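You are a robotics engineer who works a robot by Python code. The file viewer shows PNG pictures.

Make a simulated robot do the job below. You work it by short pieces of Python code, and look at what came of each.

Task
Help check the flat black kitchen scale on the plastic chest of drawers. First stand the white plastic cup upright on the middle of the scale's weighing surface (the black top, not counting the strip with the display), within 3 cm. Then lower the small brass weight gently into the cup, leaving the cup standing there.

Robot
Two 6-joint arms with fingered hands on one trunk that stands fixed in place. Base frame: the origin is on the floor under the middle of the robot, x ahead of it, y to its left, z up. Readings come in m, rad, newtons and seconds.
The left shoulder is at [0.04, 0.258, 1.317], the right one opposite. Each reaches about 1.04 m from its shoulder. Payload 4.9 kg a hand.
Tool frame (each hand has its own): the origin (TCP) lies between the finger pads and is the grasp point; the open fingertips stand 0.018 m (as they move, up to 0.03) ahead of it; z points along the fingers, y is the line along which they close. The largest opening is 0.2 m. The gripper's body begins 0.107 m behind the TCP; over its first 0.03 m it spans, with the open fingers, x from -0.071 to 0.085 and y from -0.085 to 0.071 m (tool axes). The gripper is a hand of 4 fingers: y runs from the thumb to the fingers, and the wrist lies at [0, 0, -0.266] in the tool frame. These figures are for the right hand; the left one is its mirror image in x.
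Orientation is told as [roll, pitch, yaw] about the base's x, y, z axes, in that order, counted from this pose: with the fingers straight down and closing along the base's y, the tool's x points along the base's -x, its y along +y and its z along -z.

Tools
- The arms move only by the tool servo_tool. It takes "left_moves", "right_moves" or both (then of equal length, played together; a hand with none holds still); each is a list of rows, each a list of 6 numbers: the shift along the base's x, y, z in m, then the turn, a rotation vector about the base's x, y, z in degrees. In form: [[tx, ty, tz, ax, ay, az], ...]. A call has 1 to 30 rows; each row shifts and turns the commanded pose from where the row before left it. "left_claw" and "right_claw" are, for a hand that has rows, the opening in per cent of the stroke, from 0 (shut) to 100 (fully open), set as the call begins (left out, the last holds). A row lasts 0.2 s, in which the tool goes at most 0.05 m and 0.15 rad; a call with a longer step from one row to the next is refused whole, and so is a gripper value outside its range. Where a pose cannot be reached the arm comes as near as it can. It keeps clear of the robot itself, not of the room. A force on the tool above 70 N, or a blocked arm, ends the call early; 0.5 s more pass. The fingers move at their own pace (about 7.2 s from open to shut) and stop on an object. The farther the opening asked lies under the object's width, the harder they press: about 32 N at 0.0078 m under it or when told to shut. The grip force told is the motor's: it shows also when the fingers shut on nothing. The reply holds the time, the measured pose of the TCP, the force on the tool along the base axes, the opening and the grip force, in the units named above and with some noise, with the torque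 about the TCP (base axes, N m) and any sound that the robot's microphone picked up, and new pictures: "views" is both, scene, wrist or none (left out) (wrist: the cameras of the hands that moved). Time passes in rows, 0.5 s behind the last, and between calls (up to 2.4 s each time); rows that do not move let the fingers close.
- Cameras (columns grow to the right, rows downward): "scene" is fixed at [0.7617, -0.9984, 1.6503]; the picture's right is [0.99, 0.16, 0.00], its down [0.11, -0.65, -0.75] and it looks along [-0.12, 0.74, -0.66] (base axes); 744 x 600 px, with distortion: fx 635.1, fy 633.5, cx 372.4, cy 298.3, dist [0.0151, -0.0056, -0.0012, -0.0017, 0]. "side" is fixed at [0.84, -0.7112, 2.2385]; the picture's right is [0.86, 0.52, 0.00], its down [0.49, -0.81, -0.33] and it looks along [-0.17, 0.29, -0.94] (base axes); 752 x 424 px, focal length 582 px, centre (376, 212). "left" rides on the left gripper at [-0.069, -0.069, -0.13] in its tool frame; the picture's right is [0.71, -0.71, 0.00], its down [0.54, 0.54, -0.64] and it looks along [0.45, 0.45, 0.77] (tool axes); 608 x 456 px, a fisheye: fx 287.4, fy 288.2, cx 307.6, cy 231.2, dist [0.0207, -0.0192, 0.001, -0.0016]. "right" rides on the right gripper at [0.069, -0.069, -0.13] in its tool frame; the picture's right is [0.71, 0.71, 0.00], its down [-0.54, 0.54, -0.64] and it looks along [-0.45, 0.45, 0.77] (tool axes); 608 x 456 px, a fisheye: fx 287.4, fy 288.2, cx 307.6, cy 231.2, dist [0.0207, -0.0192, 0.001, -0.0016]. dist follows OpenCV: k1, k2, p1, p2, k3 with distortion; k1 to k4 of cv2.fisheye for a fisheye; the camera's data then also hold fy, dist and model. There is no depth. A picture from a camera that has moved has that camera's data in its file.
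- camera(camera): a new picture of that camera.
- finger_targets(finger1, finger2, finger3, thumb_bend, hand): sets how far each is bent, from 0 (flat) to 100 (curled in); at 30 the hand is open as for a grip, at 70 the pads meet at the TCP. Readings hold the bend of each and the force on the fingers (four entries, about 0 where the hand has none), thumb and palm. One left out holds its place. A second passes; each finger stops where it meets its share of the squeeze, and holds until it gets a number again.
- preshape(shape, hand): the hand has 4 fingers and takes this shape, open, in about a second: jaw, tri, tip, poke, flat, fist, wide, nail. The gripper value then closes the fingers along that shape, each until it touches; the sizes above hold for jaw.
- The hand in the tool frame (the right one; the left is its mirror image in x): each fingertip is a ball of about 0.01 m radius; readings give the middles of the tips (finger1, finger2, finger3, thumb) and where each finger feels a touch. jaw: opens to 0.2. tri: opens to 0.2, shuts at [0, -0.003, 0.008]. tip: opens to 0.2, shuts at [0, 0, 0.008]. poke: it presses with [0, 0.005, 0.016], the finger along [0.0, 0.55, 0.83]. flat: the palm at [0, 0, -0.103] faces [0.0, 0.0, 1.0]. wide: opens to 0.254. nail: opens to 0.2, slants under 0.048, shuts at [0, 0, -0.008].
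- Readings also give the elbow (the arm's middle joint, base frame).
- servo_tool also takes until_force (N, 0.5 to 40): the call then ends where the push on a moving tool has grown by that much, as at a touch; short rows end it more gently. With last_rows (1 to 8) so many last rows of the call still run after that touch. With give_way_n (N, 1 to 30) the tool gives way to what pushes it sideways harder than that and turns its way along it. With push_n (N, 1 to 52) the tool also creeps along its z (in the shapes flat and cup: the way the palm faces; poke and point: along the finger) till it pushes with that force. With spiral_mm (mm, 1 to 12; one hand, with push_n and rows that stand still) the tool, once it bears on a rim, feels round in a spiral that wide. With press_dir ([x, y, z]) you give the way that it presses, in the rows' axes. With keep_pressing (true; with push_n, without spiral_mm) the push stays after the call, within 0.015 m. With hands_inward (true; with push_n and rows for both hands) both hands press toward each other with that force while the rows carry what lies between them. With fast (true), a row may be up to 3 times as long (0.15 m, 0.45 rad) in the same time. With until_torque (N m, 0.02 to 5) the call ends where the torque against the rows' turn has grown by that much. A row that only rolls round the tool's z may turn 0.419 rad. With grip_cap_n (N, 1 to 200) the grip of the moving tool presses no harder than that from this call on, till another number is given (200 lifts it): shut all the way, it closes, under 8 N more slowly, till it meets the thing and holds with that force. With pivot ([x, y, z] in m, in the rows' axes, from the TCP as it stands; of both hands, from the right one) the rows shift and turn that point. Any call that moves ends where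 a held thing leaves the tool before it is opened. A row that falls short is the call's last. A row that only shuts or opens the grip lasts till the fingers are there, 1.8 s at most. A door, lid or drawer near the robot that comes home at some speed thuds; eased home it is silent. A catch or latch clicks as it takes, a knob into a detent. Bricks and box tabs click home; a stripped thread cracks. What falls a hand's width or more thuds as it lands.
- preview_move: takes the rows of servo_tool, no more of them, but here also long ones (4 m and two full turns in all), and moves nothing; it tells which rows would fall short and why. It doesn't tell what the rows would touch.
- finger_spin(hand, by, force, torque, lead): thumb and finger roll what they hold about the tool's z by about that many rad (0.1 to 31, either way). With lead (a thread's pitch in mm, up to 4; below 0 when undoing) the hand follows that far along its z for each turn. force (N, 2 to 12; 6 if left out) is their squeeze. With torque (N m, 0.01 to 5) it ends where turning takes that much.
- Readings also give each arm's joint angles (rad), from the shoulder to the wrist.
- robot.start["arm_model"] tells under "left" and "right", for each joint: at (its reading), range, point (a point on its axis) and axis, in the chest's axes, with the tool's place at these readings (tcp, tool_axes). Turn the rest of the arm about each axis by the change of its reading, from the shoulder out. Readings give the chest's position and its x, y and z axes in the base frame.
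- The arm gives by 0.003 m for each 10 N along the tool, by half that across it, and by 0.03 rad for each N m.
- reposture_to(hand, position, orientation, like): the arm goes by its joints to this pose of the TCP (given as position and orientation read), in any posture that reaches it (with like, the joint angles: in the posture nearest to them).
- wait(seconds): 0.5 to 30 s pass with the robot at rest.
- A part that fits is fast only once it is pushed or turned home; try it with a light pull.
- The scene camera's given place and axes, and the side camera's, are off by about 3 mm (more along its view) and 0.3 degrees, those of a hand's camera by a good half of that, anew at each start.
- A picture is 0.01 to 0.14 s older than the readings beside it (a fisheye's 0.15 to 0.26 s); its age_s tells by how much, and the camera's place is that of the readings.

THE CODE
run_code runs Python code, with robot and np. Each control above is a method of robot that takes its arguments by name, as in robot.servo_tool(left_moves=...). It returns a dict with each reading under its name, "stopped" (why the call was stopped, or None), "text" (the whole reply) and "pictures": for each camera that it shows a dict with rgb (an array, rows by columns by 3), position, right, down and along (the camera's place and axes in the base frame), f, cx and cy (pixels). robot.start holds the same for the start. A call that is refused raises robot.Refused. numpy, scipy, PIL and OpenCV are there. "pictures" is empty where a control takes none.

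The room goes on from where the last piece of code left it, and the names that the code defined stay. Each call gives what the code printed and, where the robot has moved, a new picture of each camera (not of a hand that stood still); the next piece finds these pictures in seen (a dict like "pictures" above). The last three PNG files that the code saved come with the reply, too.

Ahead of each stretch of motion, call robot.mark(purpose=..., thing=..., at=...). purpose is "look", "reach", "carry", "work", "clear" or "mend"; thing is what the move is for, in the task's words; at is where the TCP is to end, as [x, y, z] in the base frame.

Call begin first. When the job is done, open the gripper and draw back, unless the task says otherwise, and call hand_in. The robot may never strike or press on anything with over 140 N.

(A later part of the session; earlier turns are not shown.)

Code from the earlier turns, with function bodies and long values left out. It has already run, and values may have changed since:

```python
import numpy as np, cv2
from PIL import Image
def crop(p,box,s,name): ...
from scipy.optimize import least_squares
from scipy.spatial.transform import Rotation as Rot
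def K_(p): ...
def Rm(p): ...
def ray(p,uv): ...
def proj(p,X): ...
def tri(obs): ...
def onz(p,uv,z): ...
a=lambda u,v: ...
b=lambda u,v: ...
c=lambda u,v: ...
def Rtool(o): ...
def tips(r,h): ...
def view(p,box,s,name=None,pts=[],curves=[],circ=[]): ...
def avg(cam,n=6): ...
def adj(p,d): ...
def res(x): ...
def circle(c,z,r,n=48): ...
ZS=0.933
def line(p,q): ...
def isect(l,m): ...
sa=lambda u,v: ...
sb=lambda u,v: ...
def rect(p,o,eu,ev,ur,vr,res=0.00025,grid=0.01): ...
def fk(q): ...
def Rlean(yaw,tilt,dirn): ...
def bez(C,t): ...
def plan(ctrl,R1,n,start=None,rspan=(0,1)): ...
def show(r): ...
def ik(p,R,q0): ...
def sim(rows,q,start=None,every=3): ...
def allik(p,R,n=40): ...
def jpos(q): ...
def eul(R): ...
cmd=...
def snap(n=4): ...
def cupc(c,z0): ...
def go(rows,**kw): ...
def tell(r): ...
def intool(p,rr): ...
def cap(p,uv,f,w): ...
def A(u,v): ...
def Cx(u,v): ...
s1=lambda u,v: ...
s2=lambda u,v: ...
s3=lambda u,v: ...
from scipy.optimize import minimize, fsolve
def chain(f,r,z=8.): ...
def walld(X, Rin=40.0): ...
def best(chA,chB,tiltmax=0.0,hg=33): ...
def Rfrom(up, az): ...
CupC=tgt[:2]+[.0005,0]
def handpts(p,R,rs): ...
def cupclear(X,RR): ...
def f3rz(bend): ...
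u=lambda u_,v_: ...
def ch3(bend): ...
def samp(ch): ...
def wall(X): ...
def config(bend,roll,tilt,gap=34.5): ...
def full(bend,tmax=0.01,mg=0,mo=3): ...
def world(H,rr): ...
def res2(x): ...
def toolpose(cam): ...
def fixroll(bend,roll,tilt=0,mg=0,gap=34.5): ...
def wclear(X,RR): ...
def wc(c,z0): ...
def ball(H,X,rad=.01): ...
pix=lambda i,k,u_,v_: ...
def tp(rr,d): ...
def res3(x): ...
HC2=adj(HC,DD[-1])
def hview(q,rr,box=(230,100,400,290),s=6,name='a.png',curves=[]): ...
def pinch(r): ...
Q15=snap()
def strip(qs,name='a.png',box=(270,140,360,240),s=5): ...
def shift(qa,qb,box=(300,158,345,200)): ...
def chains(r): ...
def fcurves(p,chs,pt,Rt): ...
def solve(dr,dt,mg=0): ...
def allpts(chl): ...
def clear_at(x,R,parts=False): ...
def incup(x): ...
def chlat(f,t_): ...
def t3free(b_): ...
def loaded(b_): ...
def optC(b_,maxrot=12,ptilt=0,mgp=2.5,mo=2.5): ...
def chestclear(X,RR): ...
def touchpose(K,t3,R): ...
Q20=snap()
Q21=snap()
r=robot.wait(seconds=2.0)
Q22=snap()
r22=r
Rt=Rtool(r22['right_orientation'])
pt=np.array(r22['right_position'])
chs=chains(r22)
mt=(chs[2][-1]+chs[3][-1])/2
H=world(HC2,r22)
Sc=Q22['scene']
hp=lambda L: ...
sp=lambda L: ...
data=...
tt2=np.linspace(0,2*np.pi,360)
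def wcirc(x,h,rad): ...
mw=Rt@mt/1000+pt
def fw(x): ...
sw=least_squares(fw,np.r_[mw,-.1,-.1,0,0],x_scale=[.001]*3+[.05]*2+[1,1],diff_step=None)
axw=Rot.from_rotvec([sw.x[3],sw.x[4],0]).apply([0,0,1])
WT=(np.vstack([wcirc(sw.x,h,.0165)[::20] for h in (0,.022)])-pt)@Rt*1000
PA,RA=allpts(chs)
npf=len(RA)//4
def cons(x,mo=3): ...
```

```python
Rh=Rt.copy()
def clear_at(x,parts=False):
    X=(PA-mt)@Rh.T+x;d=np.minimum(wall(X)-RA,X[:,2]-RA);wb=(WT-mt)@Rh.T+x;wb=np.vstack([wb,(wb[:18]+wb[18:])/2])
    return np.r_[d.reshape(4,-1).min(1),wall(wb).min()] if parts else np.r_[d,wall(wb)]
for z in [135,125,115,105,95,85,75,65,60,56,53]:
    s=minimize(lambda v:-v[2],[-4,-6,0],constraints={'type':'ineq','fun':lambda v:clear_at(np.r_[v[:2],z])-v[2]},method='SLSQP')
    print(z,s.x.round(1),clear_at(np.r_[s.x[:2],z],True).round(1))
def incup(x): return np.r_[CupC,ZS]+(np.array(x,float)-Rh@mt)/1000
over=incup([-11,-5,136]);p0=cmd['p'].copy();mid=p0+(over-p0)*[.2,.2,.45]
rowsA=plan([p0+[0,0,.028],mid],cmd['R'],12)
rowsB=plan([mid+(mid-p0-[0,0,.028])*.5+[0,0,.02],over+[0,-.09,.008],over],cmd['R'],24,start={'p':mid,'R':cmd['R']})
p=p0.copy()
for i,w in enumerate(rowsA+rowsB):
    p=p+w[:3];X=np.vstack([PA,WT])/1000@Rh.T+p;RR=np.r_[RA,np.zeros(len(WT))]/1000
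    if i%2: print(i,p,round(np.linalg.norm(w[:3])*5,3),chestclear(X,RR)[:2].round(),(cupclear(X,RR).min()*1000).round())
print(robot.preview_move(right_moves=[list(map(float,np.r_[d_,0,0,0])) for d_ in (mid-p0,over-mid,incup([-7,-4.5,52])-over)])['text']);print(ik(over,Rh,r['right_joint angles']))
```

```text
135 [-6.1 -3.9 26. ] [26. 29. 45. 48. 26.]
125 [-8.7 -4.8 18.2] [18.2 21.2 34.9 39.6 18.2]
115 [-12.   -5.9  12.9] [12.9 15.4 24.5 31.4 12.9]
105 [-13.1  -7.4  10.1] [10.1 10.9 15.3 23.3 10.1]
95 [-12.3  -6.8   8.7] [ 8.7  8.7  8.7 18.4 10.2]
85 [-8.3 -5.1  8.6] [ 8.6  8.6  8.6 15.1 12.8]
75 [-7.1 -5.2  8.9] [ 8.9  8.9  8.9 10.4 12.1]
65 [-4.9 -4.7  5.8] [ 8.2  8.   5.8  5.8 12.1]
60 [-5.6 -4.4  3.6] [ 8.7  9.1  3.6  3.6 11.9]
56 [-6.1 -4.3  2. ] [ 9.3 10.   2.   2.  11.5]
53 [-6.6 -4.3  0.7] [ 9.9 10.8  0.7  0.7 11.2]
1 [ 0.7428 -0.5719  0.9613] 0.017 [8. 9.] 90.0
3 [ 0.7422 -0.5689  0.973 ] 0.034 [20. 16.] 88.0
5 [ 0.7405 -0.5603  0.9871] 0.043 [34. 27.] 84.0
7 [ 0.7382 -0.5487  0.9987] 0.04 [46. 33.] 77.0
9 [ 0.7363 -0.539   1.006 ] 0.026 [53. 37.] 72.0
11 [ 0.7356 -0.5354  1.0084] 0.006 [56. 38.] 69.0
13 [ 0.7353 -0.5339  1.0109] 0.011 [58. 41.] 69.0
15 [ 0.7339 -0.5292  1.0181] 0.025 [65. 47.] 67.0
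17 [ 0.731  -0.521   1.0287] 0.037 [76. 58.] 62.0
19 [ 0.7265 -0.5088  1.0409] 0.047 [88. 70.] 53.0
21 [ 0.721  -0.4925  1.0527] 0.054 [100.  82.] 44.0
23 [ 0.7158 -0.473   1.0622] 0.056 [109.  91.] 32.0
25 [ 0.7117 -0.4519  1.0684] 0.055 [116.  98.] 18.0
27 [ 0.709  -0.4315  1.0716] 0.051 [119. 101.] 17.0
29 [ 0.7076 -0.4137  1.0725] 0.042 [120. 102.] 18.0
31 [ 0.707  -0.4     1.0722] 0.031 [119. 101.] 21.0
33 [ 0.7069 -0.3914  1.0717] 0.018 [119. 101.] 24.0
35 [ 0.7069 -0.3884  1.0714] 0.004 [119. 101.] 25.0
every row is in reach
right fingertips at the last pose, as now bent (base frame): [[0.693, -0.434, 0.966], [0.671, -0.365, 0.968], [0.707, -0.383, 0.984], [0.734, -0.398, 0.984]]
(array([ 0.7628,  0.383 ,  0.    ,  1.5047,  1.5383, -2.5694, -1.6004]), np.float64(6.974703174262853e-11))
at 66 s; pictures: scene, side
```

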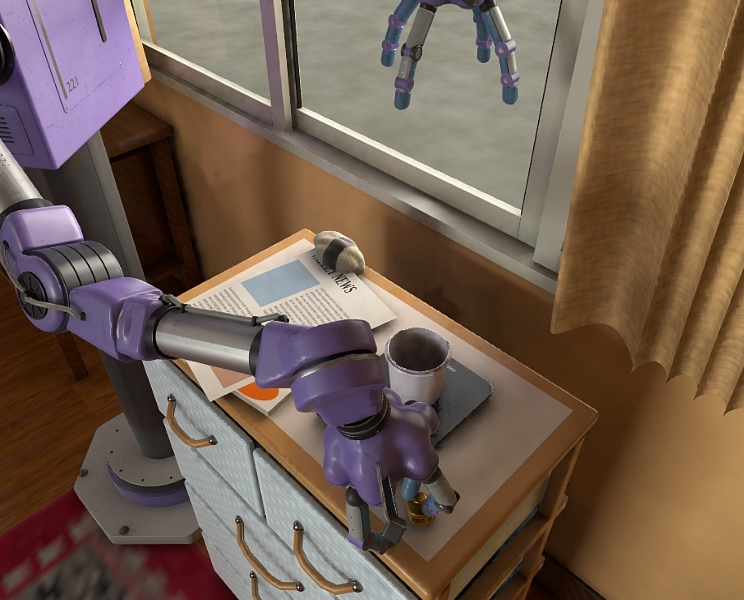

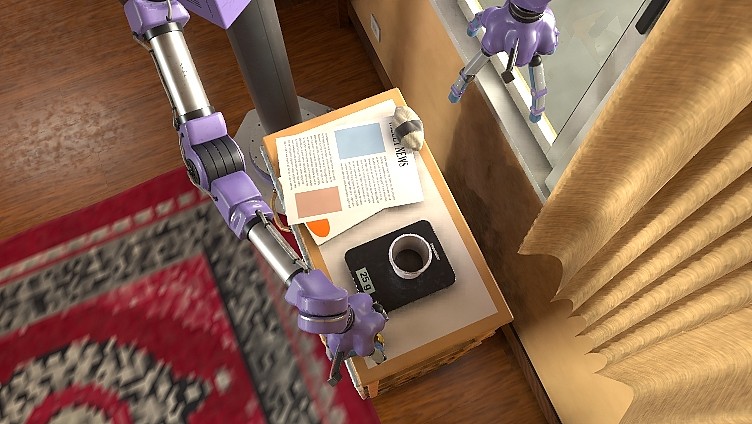

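```python
over=incup([-11,-5.5,130]);mid=p0+[-.002,.04,.032]
rowsA=plan([p0+[0,0,.02],mid],cmd['R'],9)
rowsB=plan([mid+[0,.03,.025],over+[.005,-.12,.025],over],cmd['R'],28,start={'p':mid,'R':cmd['R']})
p=p0.copy();cl=[]
for w in rowsA+rowsB:
    p=p+w[:3];X=np.vstack([PA,WT])/1000@Rh.T+p;RR=np.r_[RA,np.zeros(len(WT))]/1000
    cl.append([chestclear(X,RR)[1],cupclear(X,RR).min()*1000,np.linalg.norm(w[:3])*5])
cl=np.array(cl);print(cl.min(0),cl[:9].max(0),cl[9:].max(0))
robot.mark(purpose='carry',thing='small brass weight',at=[float(v) for v in incup([-7,-4.5,53])])
if cl[:,0].min()>5 and cl[:,1].min()>10:
    r=go(rowsA);Q23=snap();sh=shift(Q22,Q23,(292,156,330,205));print(sh)
    if r['stopped'] is None and np.abs(sh[0]).max()<1.2 and r['right_finger forces'][4]>8.5:
        r=go(rowsB)
    Q24=snap();r24=r;print(shift(Q22,Q24,(292,156,330,205)))
    strip([Q22,Q23,Q24],box=(260,140,355,245))
    hview(Q24,r,box=(190,70,430,310),s=4,name='b.png',curves=cupc(CupC,ZS))
    view(Q24['scene'],(330,260,490,430),6,'c.png',curves=cupc(CupC,ZS),circ=[(X,.01) for X in tips(r,'right')])
```

```text
[ 7.8391 15.3968  0.0029] [22.3784 90.0179  0.0474] [99.611  58.3092  0.0518]
clock: 68.3
right_position: [0.7408, -0.5342, 0.9881]
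right_orientation: [-0.229, -0.243, 1.137]
right_ft_force: [0.1, -0.5, -1.6]
right_torque: [-0.02, 0.01, 0.01]
right_gripper_width: 0.0419
right_gripper_force: 9.1
right_shape: fingers
right_bend: [53.0, 54.0, 73.0, 65.0]
right_finger forces: [0.0, 0.0, 9.4, 0.0, 9.7, 0.1]
right_fingertips: [[0.0525, -0.0003, 0.0085], [-0.0001, 0.0501, 0.0073], [-0.0033, 0.0067, 0.0033], [-0.0008, -0.0228, 0.0079]]
right_touch: [-, -, [-0.003, -0.0002, 0.0042], [-0.0007, -0.0163, 0.0073]]
right_joint angles: [0.819, 0.543, 0.0, 1.073, 1.276, -2.053, -2.211]
right_elbow: [0.2956, -0.4466, 1.1232]
right joints allow a turn about the tool's z of: [5.061, -0.698]
cmd [ 0.7408 -0.5321  0.9888]
(array([-0.1667,  0.1667]), 0.88)
clock: 74.2
right_position: [0.7079, -0.3899, 1.066]
right_orientation: [-0.229, -0.243, 1.137]
right_ft_force: [-0.8, -0.7, -1.1]
right_torque: [-0.05, 0.02, 0.02]
right_gripper_width: 0.0419
right_gripper_force: 9.6
right_shape: fingers
right_bend: [53.0, 54.0, 73.0, 65.0]
right_finger forces: [0.0, 0.0, 9.4, 0.0, 9.9, 0.0]
right_fingertips: [[0.0525, -0.0003, 0.0085], [-0.0001, 0.0501, 0.0073], [-0.0033, 0.0067, 0.0033], [-0.0008, -0.0228, 0.0079]]
right_touch: [-, -, [-0.0039, 0.0005, 0.004], [-0.0011, -0.0171, 0.0074]]
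right_joint angles: [0.754, 0.386, 0.0, 1.499, 1.515, -2.539, -1.628]
right_elbow: [0.3028, -0.3971, 1.0855]
right joints allow a turn about the tool's z of: [4.538, -1.396]
cmd [ 0.7069 -0.3889  1.0654]
(array([0.1667, 0.3333]), 0.87)
at 74 s; pictures: scene, right, side, a.png, b.png, c.png
```

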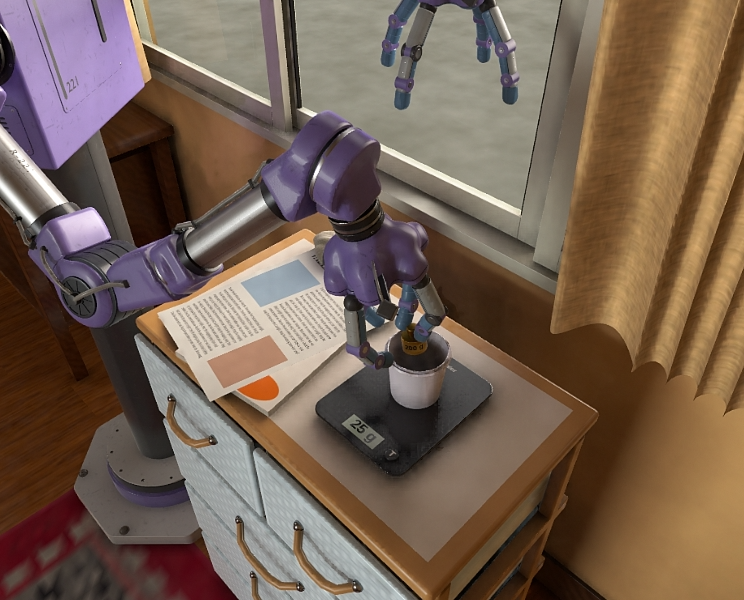

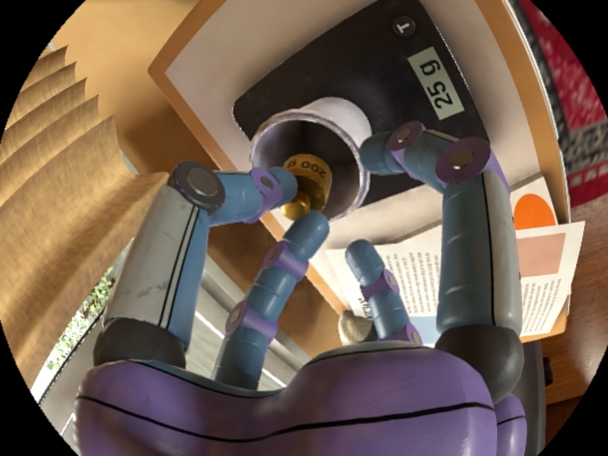

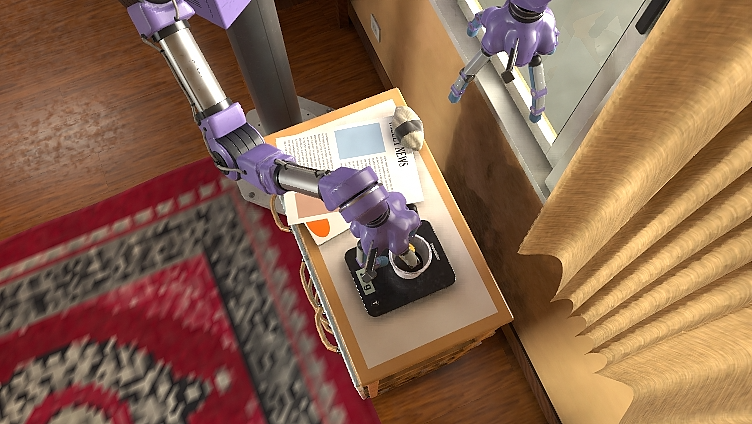

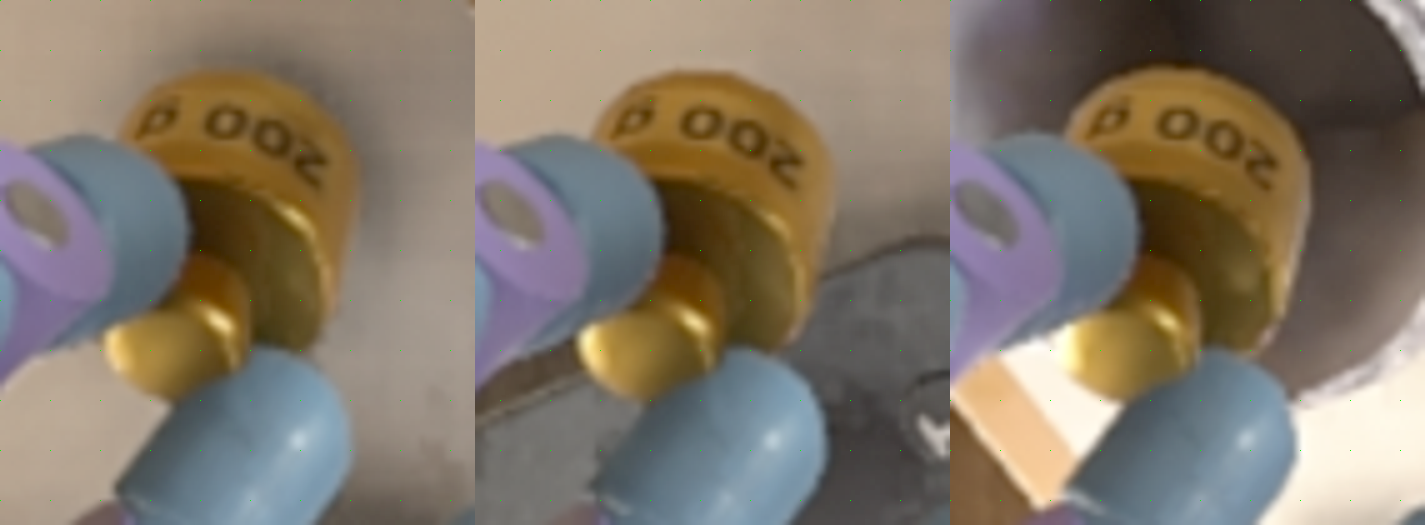

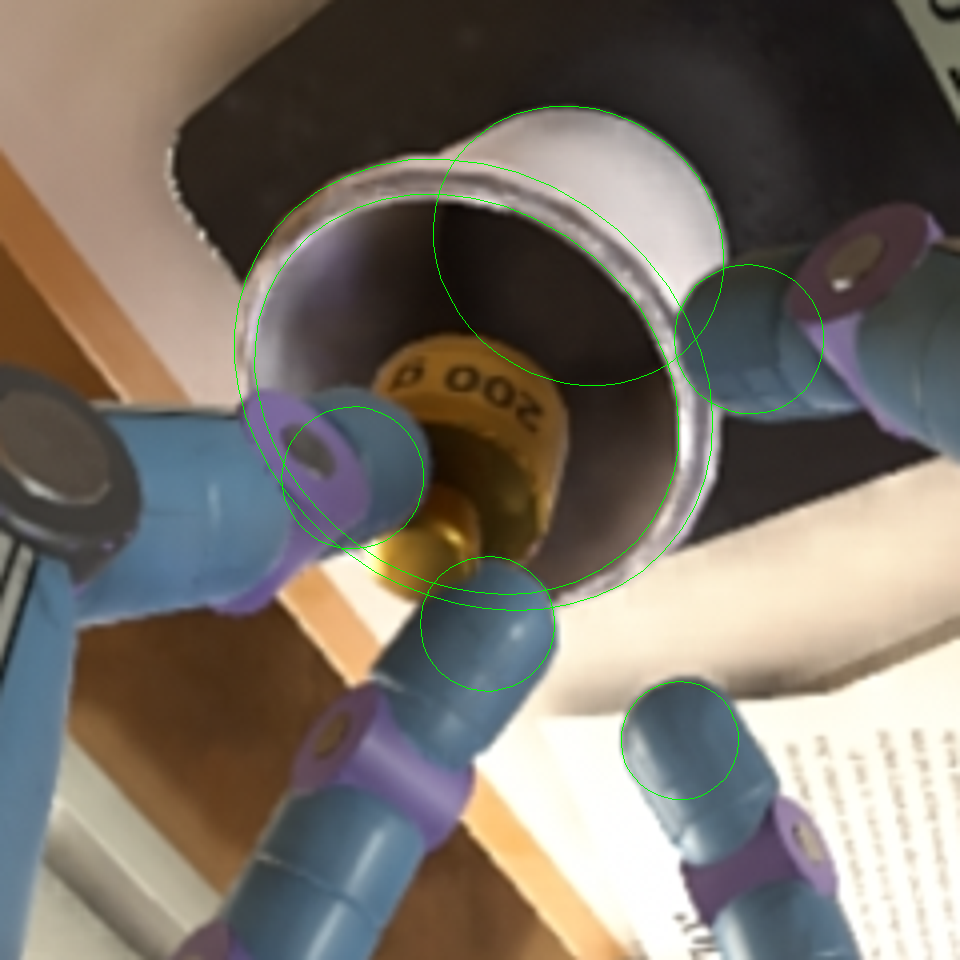

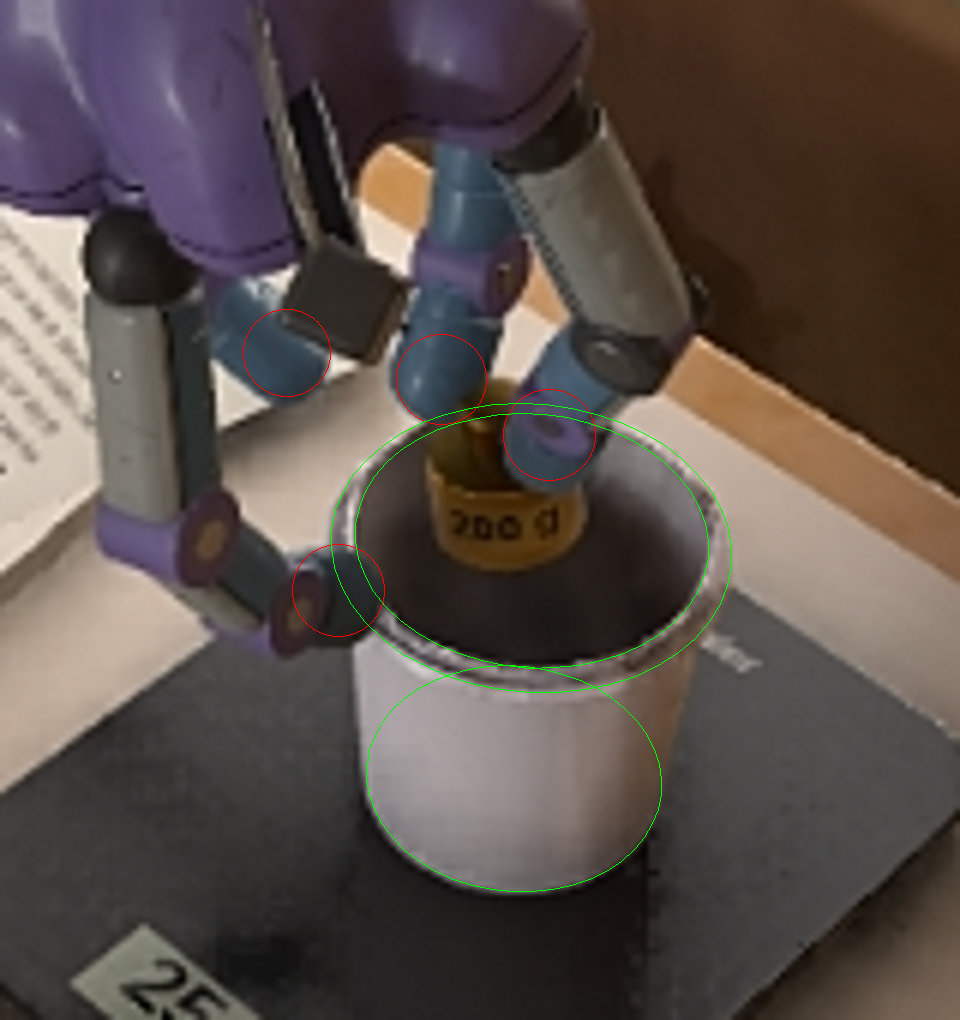

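```python
CupC=CupC+[-.0007,0]
rows=plan([incup([-18,-8.5,100]),incup([-6,-4.3,80]),incup([-6,-4.3,61])],cmd['R'],16)
p=cmd['p'].copy();cl=[]
for w in rows:
    p=p+w[:3];cl.append(clear_at((p-incup([0,0,0]))*1000,True))
cl=np.array(cl);print(cl.min(0))
if cl.min()>3:
    r=go(rows)
    Q25=snap();r25=r;print(shift(Q24,Q25,(292,156,330,205)),(np.array(r['right_position'])-incup([0,0,0]))*1000)
    hview(Q25,r,box=(120,70,440,350),s=4,name='b.png',curves=cupc(CupC,ZS))
    view(Q25['scene'],(330,290,490,460),6,'c.png',curves=cupc(CupC,ZS))
```

```text
[ 7.8717  8.2842  3.6054  4.272  10.8999]
clock: 77.7
right_position: [0.7129, -0.3893, 0.9955]
right_orientation: [-0.229, -0.243, 1.137]
right_ft_force: [-0.3, 0.0, -1.4]
right_torque: [0.02, 0.06, -0.01]
right_gripper_width: 0.0419
right_gripper_force: 9.9
right_shape: fingers
right_bend: [53.0, 54.0, 73.0, 65.0]
right_finger forces: [0.0, 0.0, 9.4, 0.0, 9.8, 0.0]
right_fingertips: [[0.0525, -0.0003, 0.0085], [-0.0001, 0.0501, 0.0073], [-0.0033, 0.0067, 0.0033], [-0.0008, -0.0228, 0.0079]]
right_touch: [-, -, [-0.0033, 0.0, 0.0037], [-0.0011, -0.0165, 0.0085]]
right_joint angles: [0.658, 0.37, 0.0, 1.464, 1.319, -2.297, -1.831]
right_elbow: [0.2782, -0.3934, 1.0601]
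right joints allow a turn about the tool's z of: [4.712, -1.047]
cmd [ 0.7112 -0.3877  0.9964]
(array([-12.    ,   3.3333]), 0.524) [-4.2843 -5.8639 60.0516]
at 78 s; pictures: scene, right, side, b.png, c.png
```

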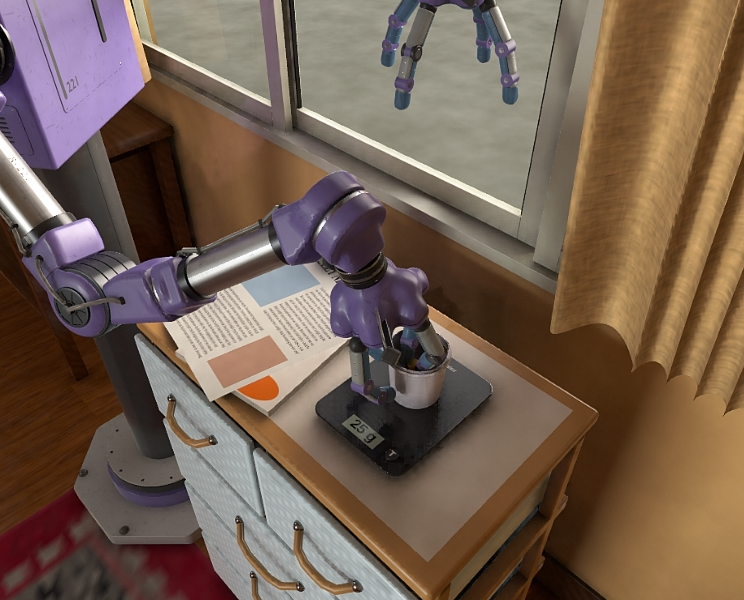

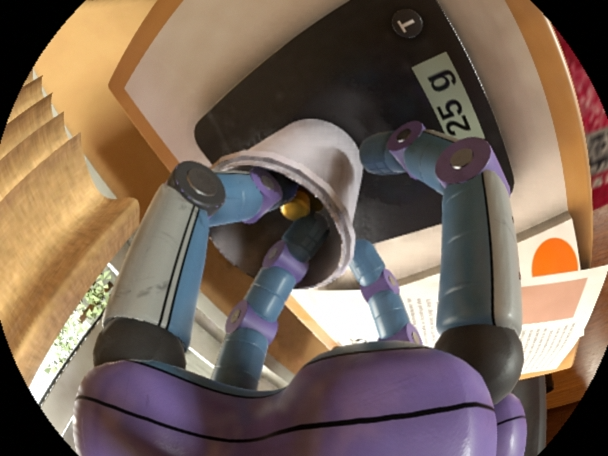

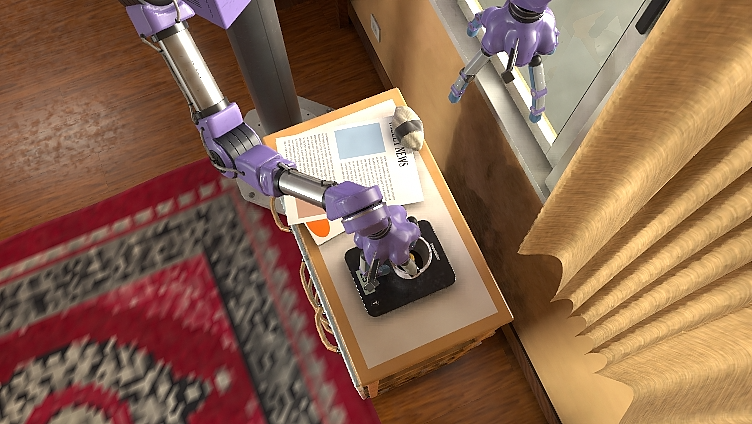

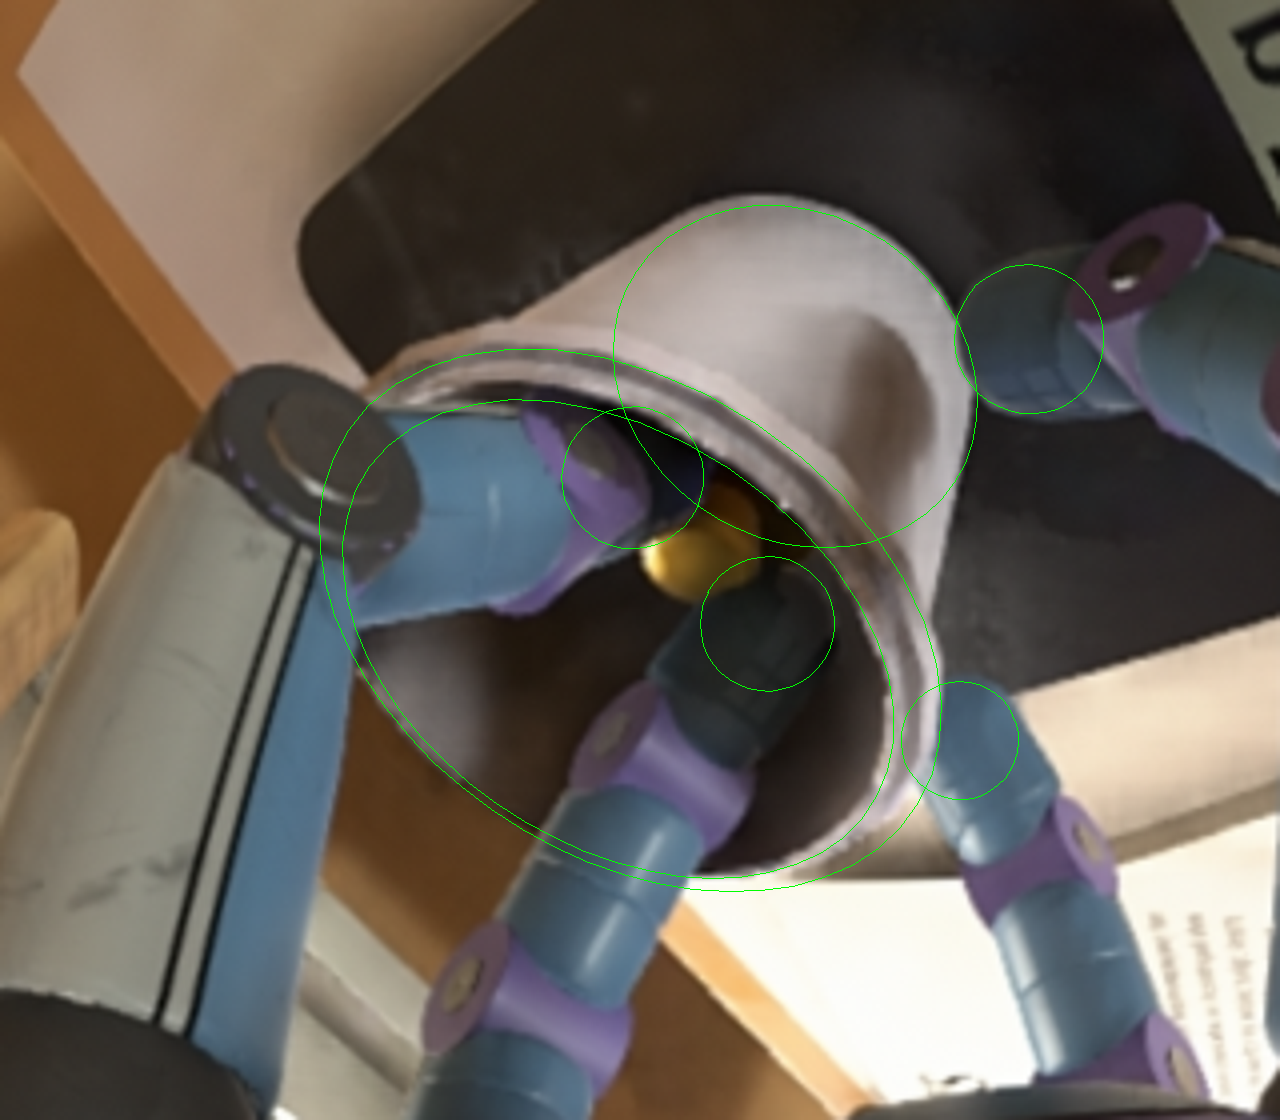

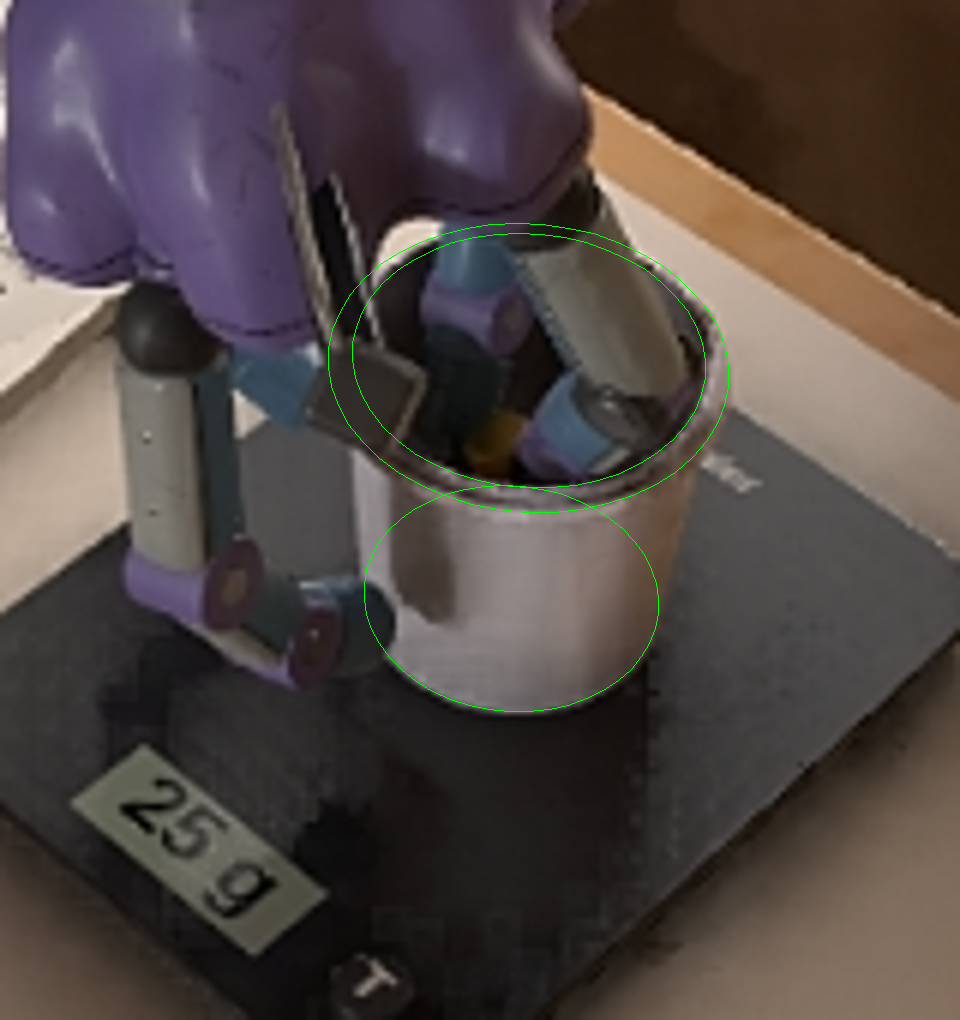

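```python
def cupshift(qa,qb,box=(395,385,445,412)):
    g=lambda q:cv2.resize(q['scene']['rgb'][...,0].astype(np.float32),None,fx=6,fy=6,interpolation=cv2.INTER_CUBIC)
    x0,y0,x1,y1=np.array(box)*6;res_=cv2.matchTemplate(g(qb)[y0-48:y1+48,x0-48:x1+48],g(qa)[y0:y1,x0:x1],cv2.TM_CCOEFF_NORMED)
    _,v,_,l=cv2.minMaxLoc(res_);return (np.array(l)-48)/6,round(v,3)
def look():
    q=snap();print('base',cupshift(Q24,q),'rim',cupshift(Q24,q,(425,362,453,378)),(np.array(r['right_position'])-incup([0,0,0]))*1000)
    hview(q,r,box=(120,70,440,350),s=4,name='b.png',curves=cupc(CupC,ZS))
    view(q['scene'],(330,290,490,460),6,'c.png',curves=cupc(CupC,ZS));return q
r=go([[-.00015,0,-.0015,0,0,0]]*4+[[-.0001,0,-.001,0,0,0]]*3,until_force=1.5)
Q26=look();r26=r
```

```text
clock: 79.1
right_position: [0.7119, -0.3886, 0.9929]
right_orientation: [-0.229, -0.243, 1.137]
right_ft_force: [0.0, 0.4, -1.6]
right_torque: [-0.05, 0.01, 0.0]
right_gripper_width: 0.0432
right_gripper_force: 5.1
right_shape: fingers
right_bend: [53.0, 54.0, 73.0, 65.0]
right_finger forces: [0.1, 0.1, 5.4, 0.0, 5.4, 0.0]
right_fingertips: [[0.0525, -0.0003, 0.0085], [-0.0001, 0.0501, 0.0073], [-0.003, 0.0054, 0.0033], [0.0, -0.0262, 0.0098]]
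right_touch: [-, -, [-0.0036, -0.0033, 0.0049], [-0.0018, -0.0189, 0.0086]]
right_joint angles: [0.651, 0.37, 0.0, 1.466, 1.312, -2.286, -1.838]
right_elbow: [0.2772, -0.3926, 1.0604]
right joints allow a turn about the tool's z of: [4.712, -1.047]
stopped in row 5 (right hand): the force on the tool changed by as much as was asked; the commanded pose now lies on the row's line, as far along as the tool got
cmd [ 0.7103 -0.3877  0.9874]
base (array([2.5   , 1.3333]), 0.894) rim (array([2.1667, 1.3333]), 0.814) [-5.2843 -5.1639 57.4516]
at 79 s; pictures: scene, right, side, b.png, c.png
```

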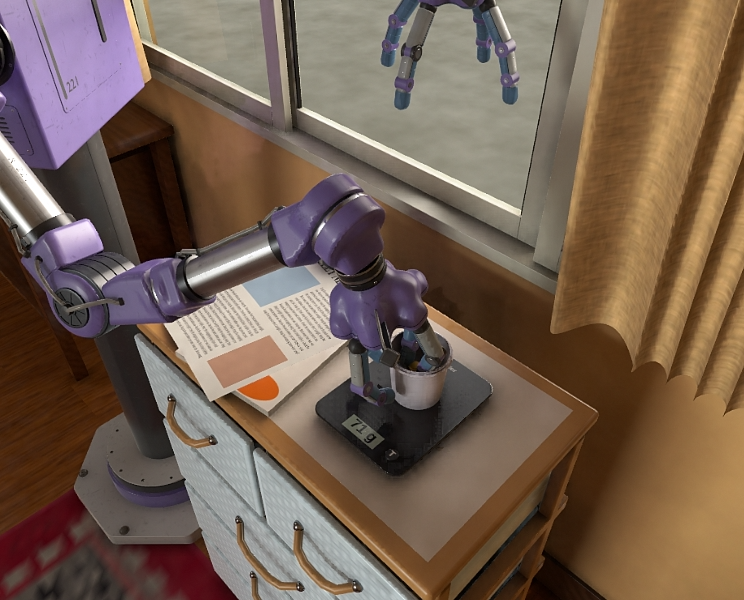

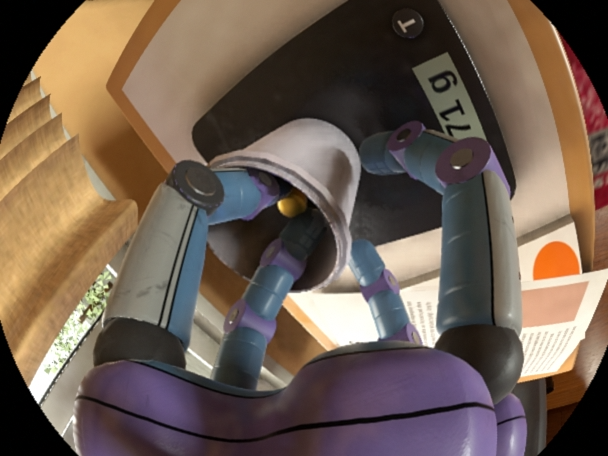

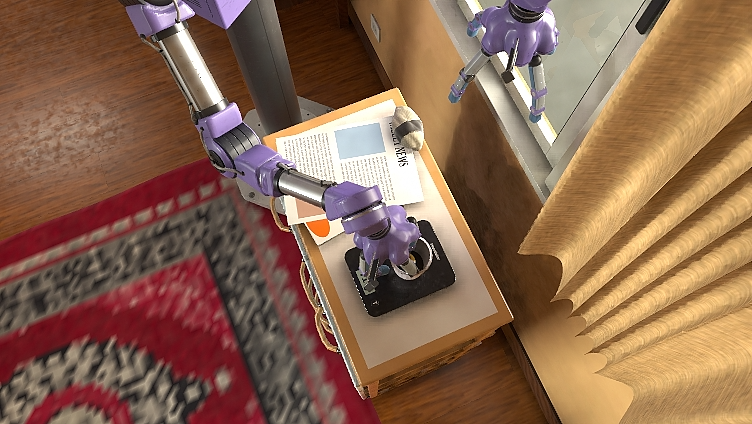

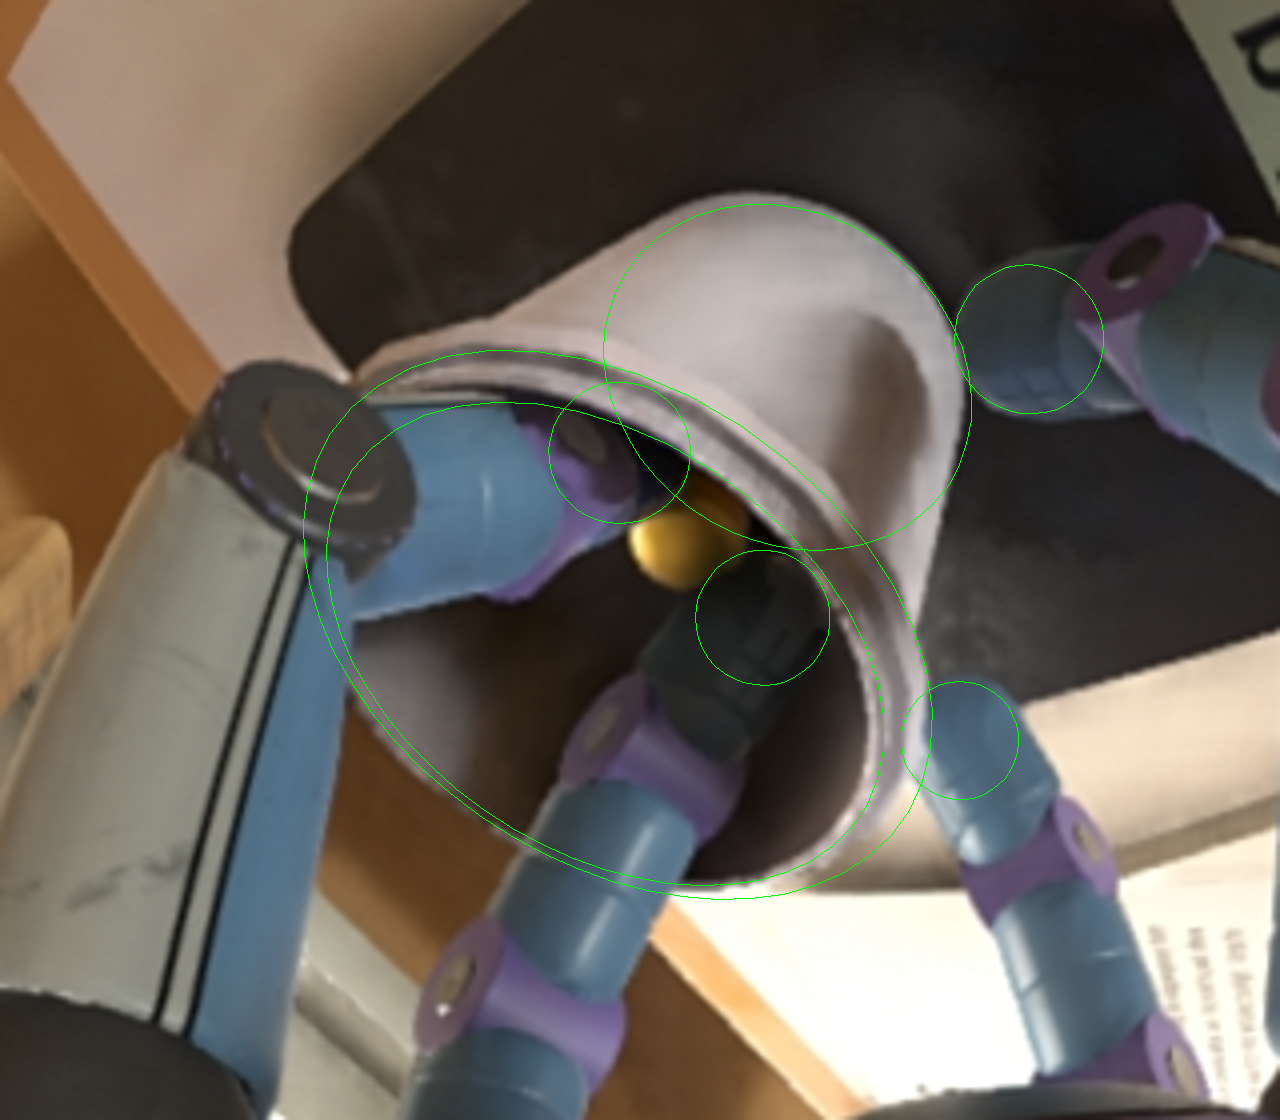

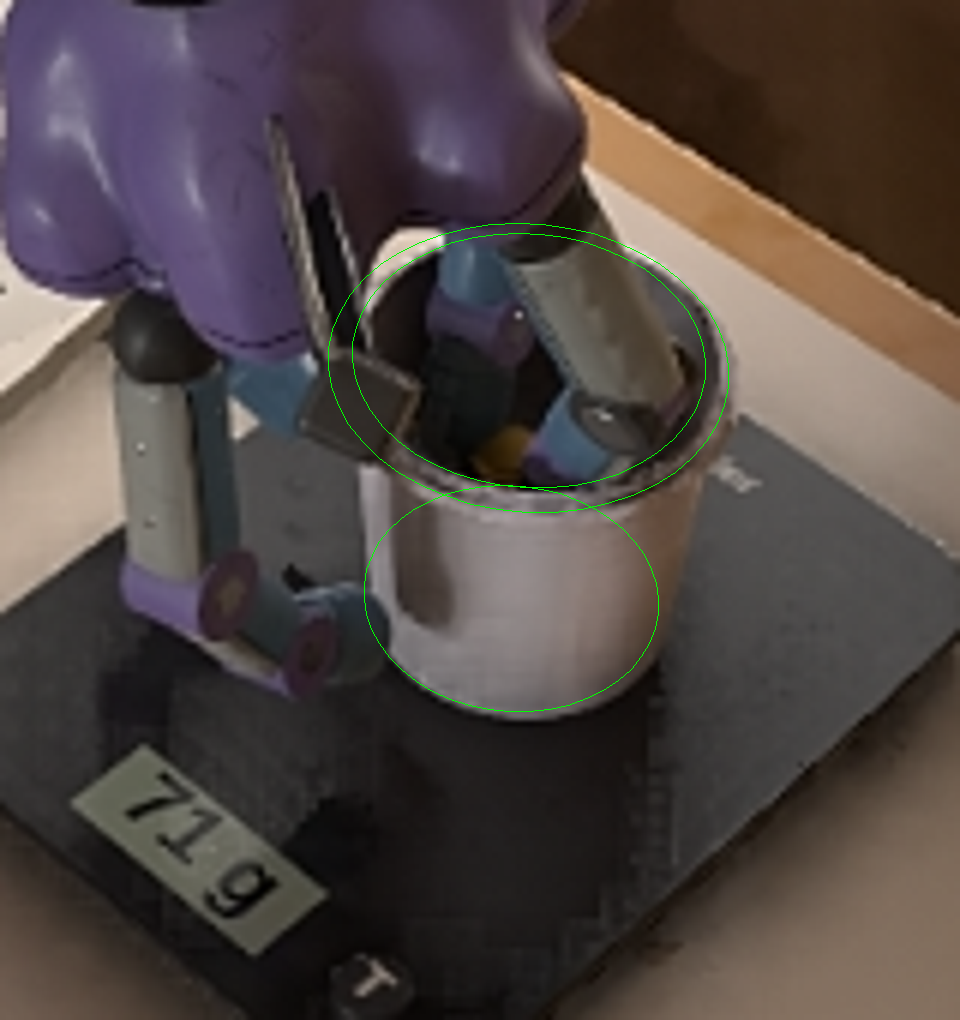

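```python
H=world(HC2,r26);H['rgb']=Q26['right']['rgb'];hp=lambda L:np.array([[120+u_/4-.5,70+v_/4-.5] for u_,v_ in L])
data=[(.084,.0402,hp([(450,388),(520,390),(600,412),(680,458),(760,520),(820,585),(858,660),(870,740),(850,815),(800,862),(730,882),(480,830),(400,765)])),(0.0005,.036,hp([(720,195),(770,193),(830,208),(880,238),(925,285),(955,340),(965,400)]))]
fc=lambda x:np.concatenate([np.linalg.norm(proj(H,circle(x,x[2]+h,rad,720))[None]-uv[:,None],axis=2).min(1) for h,rad,uv in data]+[[(x[2]-ZS)/.002]])
sc=least_squares(fc,np.r_[CupC+[.002,-.003],ZS],x_scale=.001);print(sc.x,sc.x[:2]-CupC,sc.cost)
Rt=Rtool(r26['right_orientation']);ch_=chains(r26);P_,R_=allpts(ch_);X=P_@Rt.T+(np.array(r26['right_position'])-sc.x)*1000
d=(wall(X)-R_).reshape(4,-1);print(d.min(1),d.argmin(1));print([X.reshape(4,-1,3)[i,d[i].argmin()] for i in (2,3)],X.reshape(4,-1,3)[2:,-1])
m26=(ch_[2][-1]+ch_[3][-1])/2
Wb=(WT+m26-mt)@Rt.T+(np.array(r26['right_position'])-sc.x)*1000;print('weight low edge over scale',Wb[:,2].min(),wall(Wb).min())
im=view(Q26['right'],(170,130,380,330),5);Image.fromarray((255*(np.array(im)/255.)**.5).astype(np.uint8)).save('a.png')
im=view(Q26['side'],(375,220,445,290),14);Image.fromarray((255*(np.array(im)/255.)**.6).astype(np.uint8)).save('b.png')
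H24=world(HC2,r24);H24['rgb']=(255*(Q24['right']['rgb']/255.)**.4).astype(np.uint8)
view(H24,(240,90,380,230),7,'c.png',curves=[circle(CupC,ZS+.003,.033)[::1],circle(CupC,ZS+.010,.0336)])
```

```text
[ 0.7285 -0.3884  0.9376] [ 0.002  -0.0036] 7.710326765952333
[ 8.0363 12.3954 -0.603   1.133 ] [41 41 24 25]
[array([-15.0216,  26.2653,  85.7711]), array([ 16.0774, -24.118 ,  87.4379])] [[-19.052    5.3132  51.7429]
 [  8.9022 -11.0686  51.8393]]
weight low edge over scale 16.45656768484929 12.699936785007303
at 79 s; pictures: a.png, b.png, c.png
```

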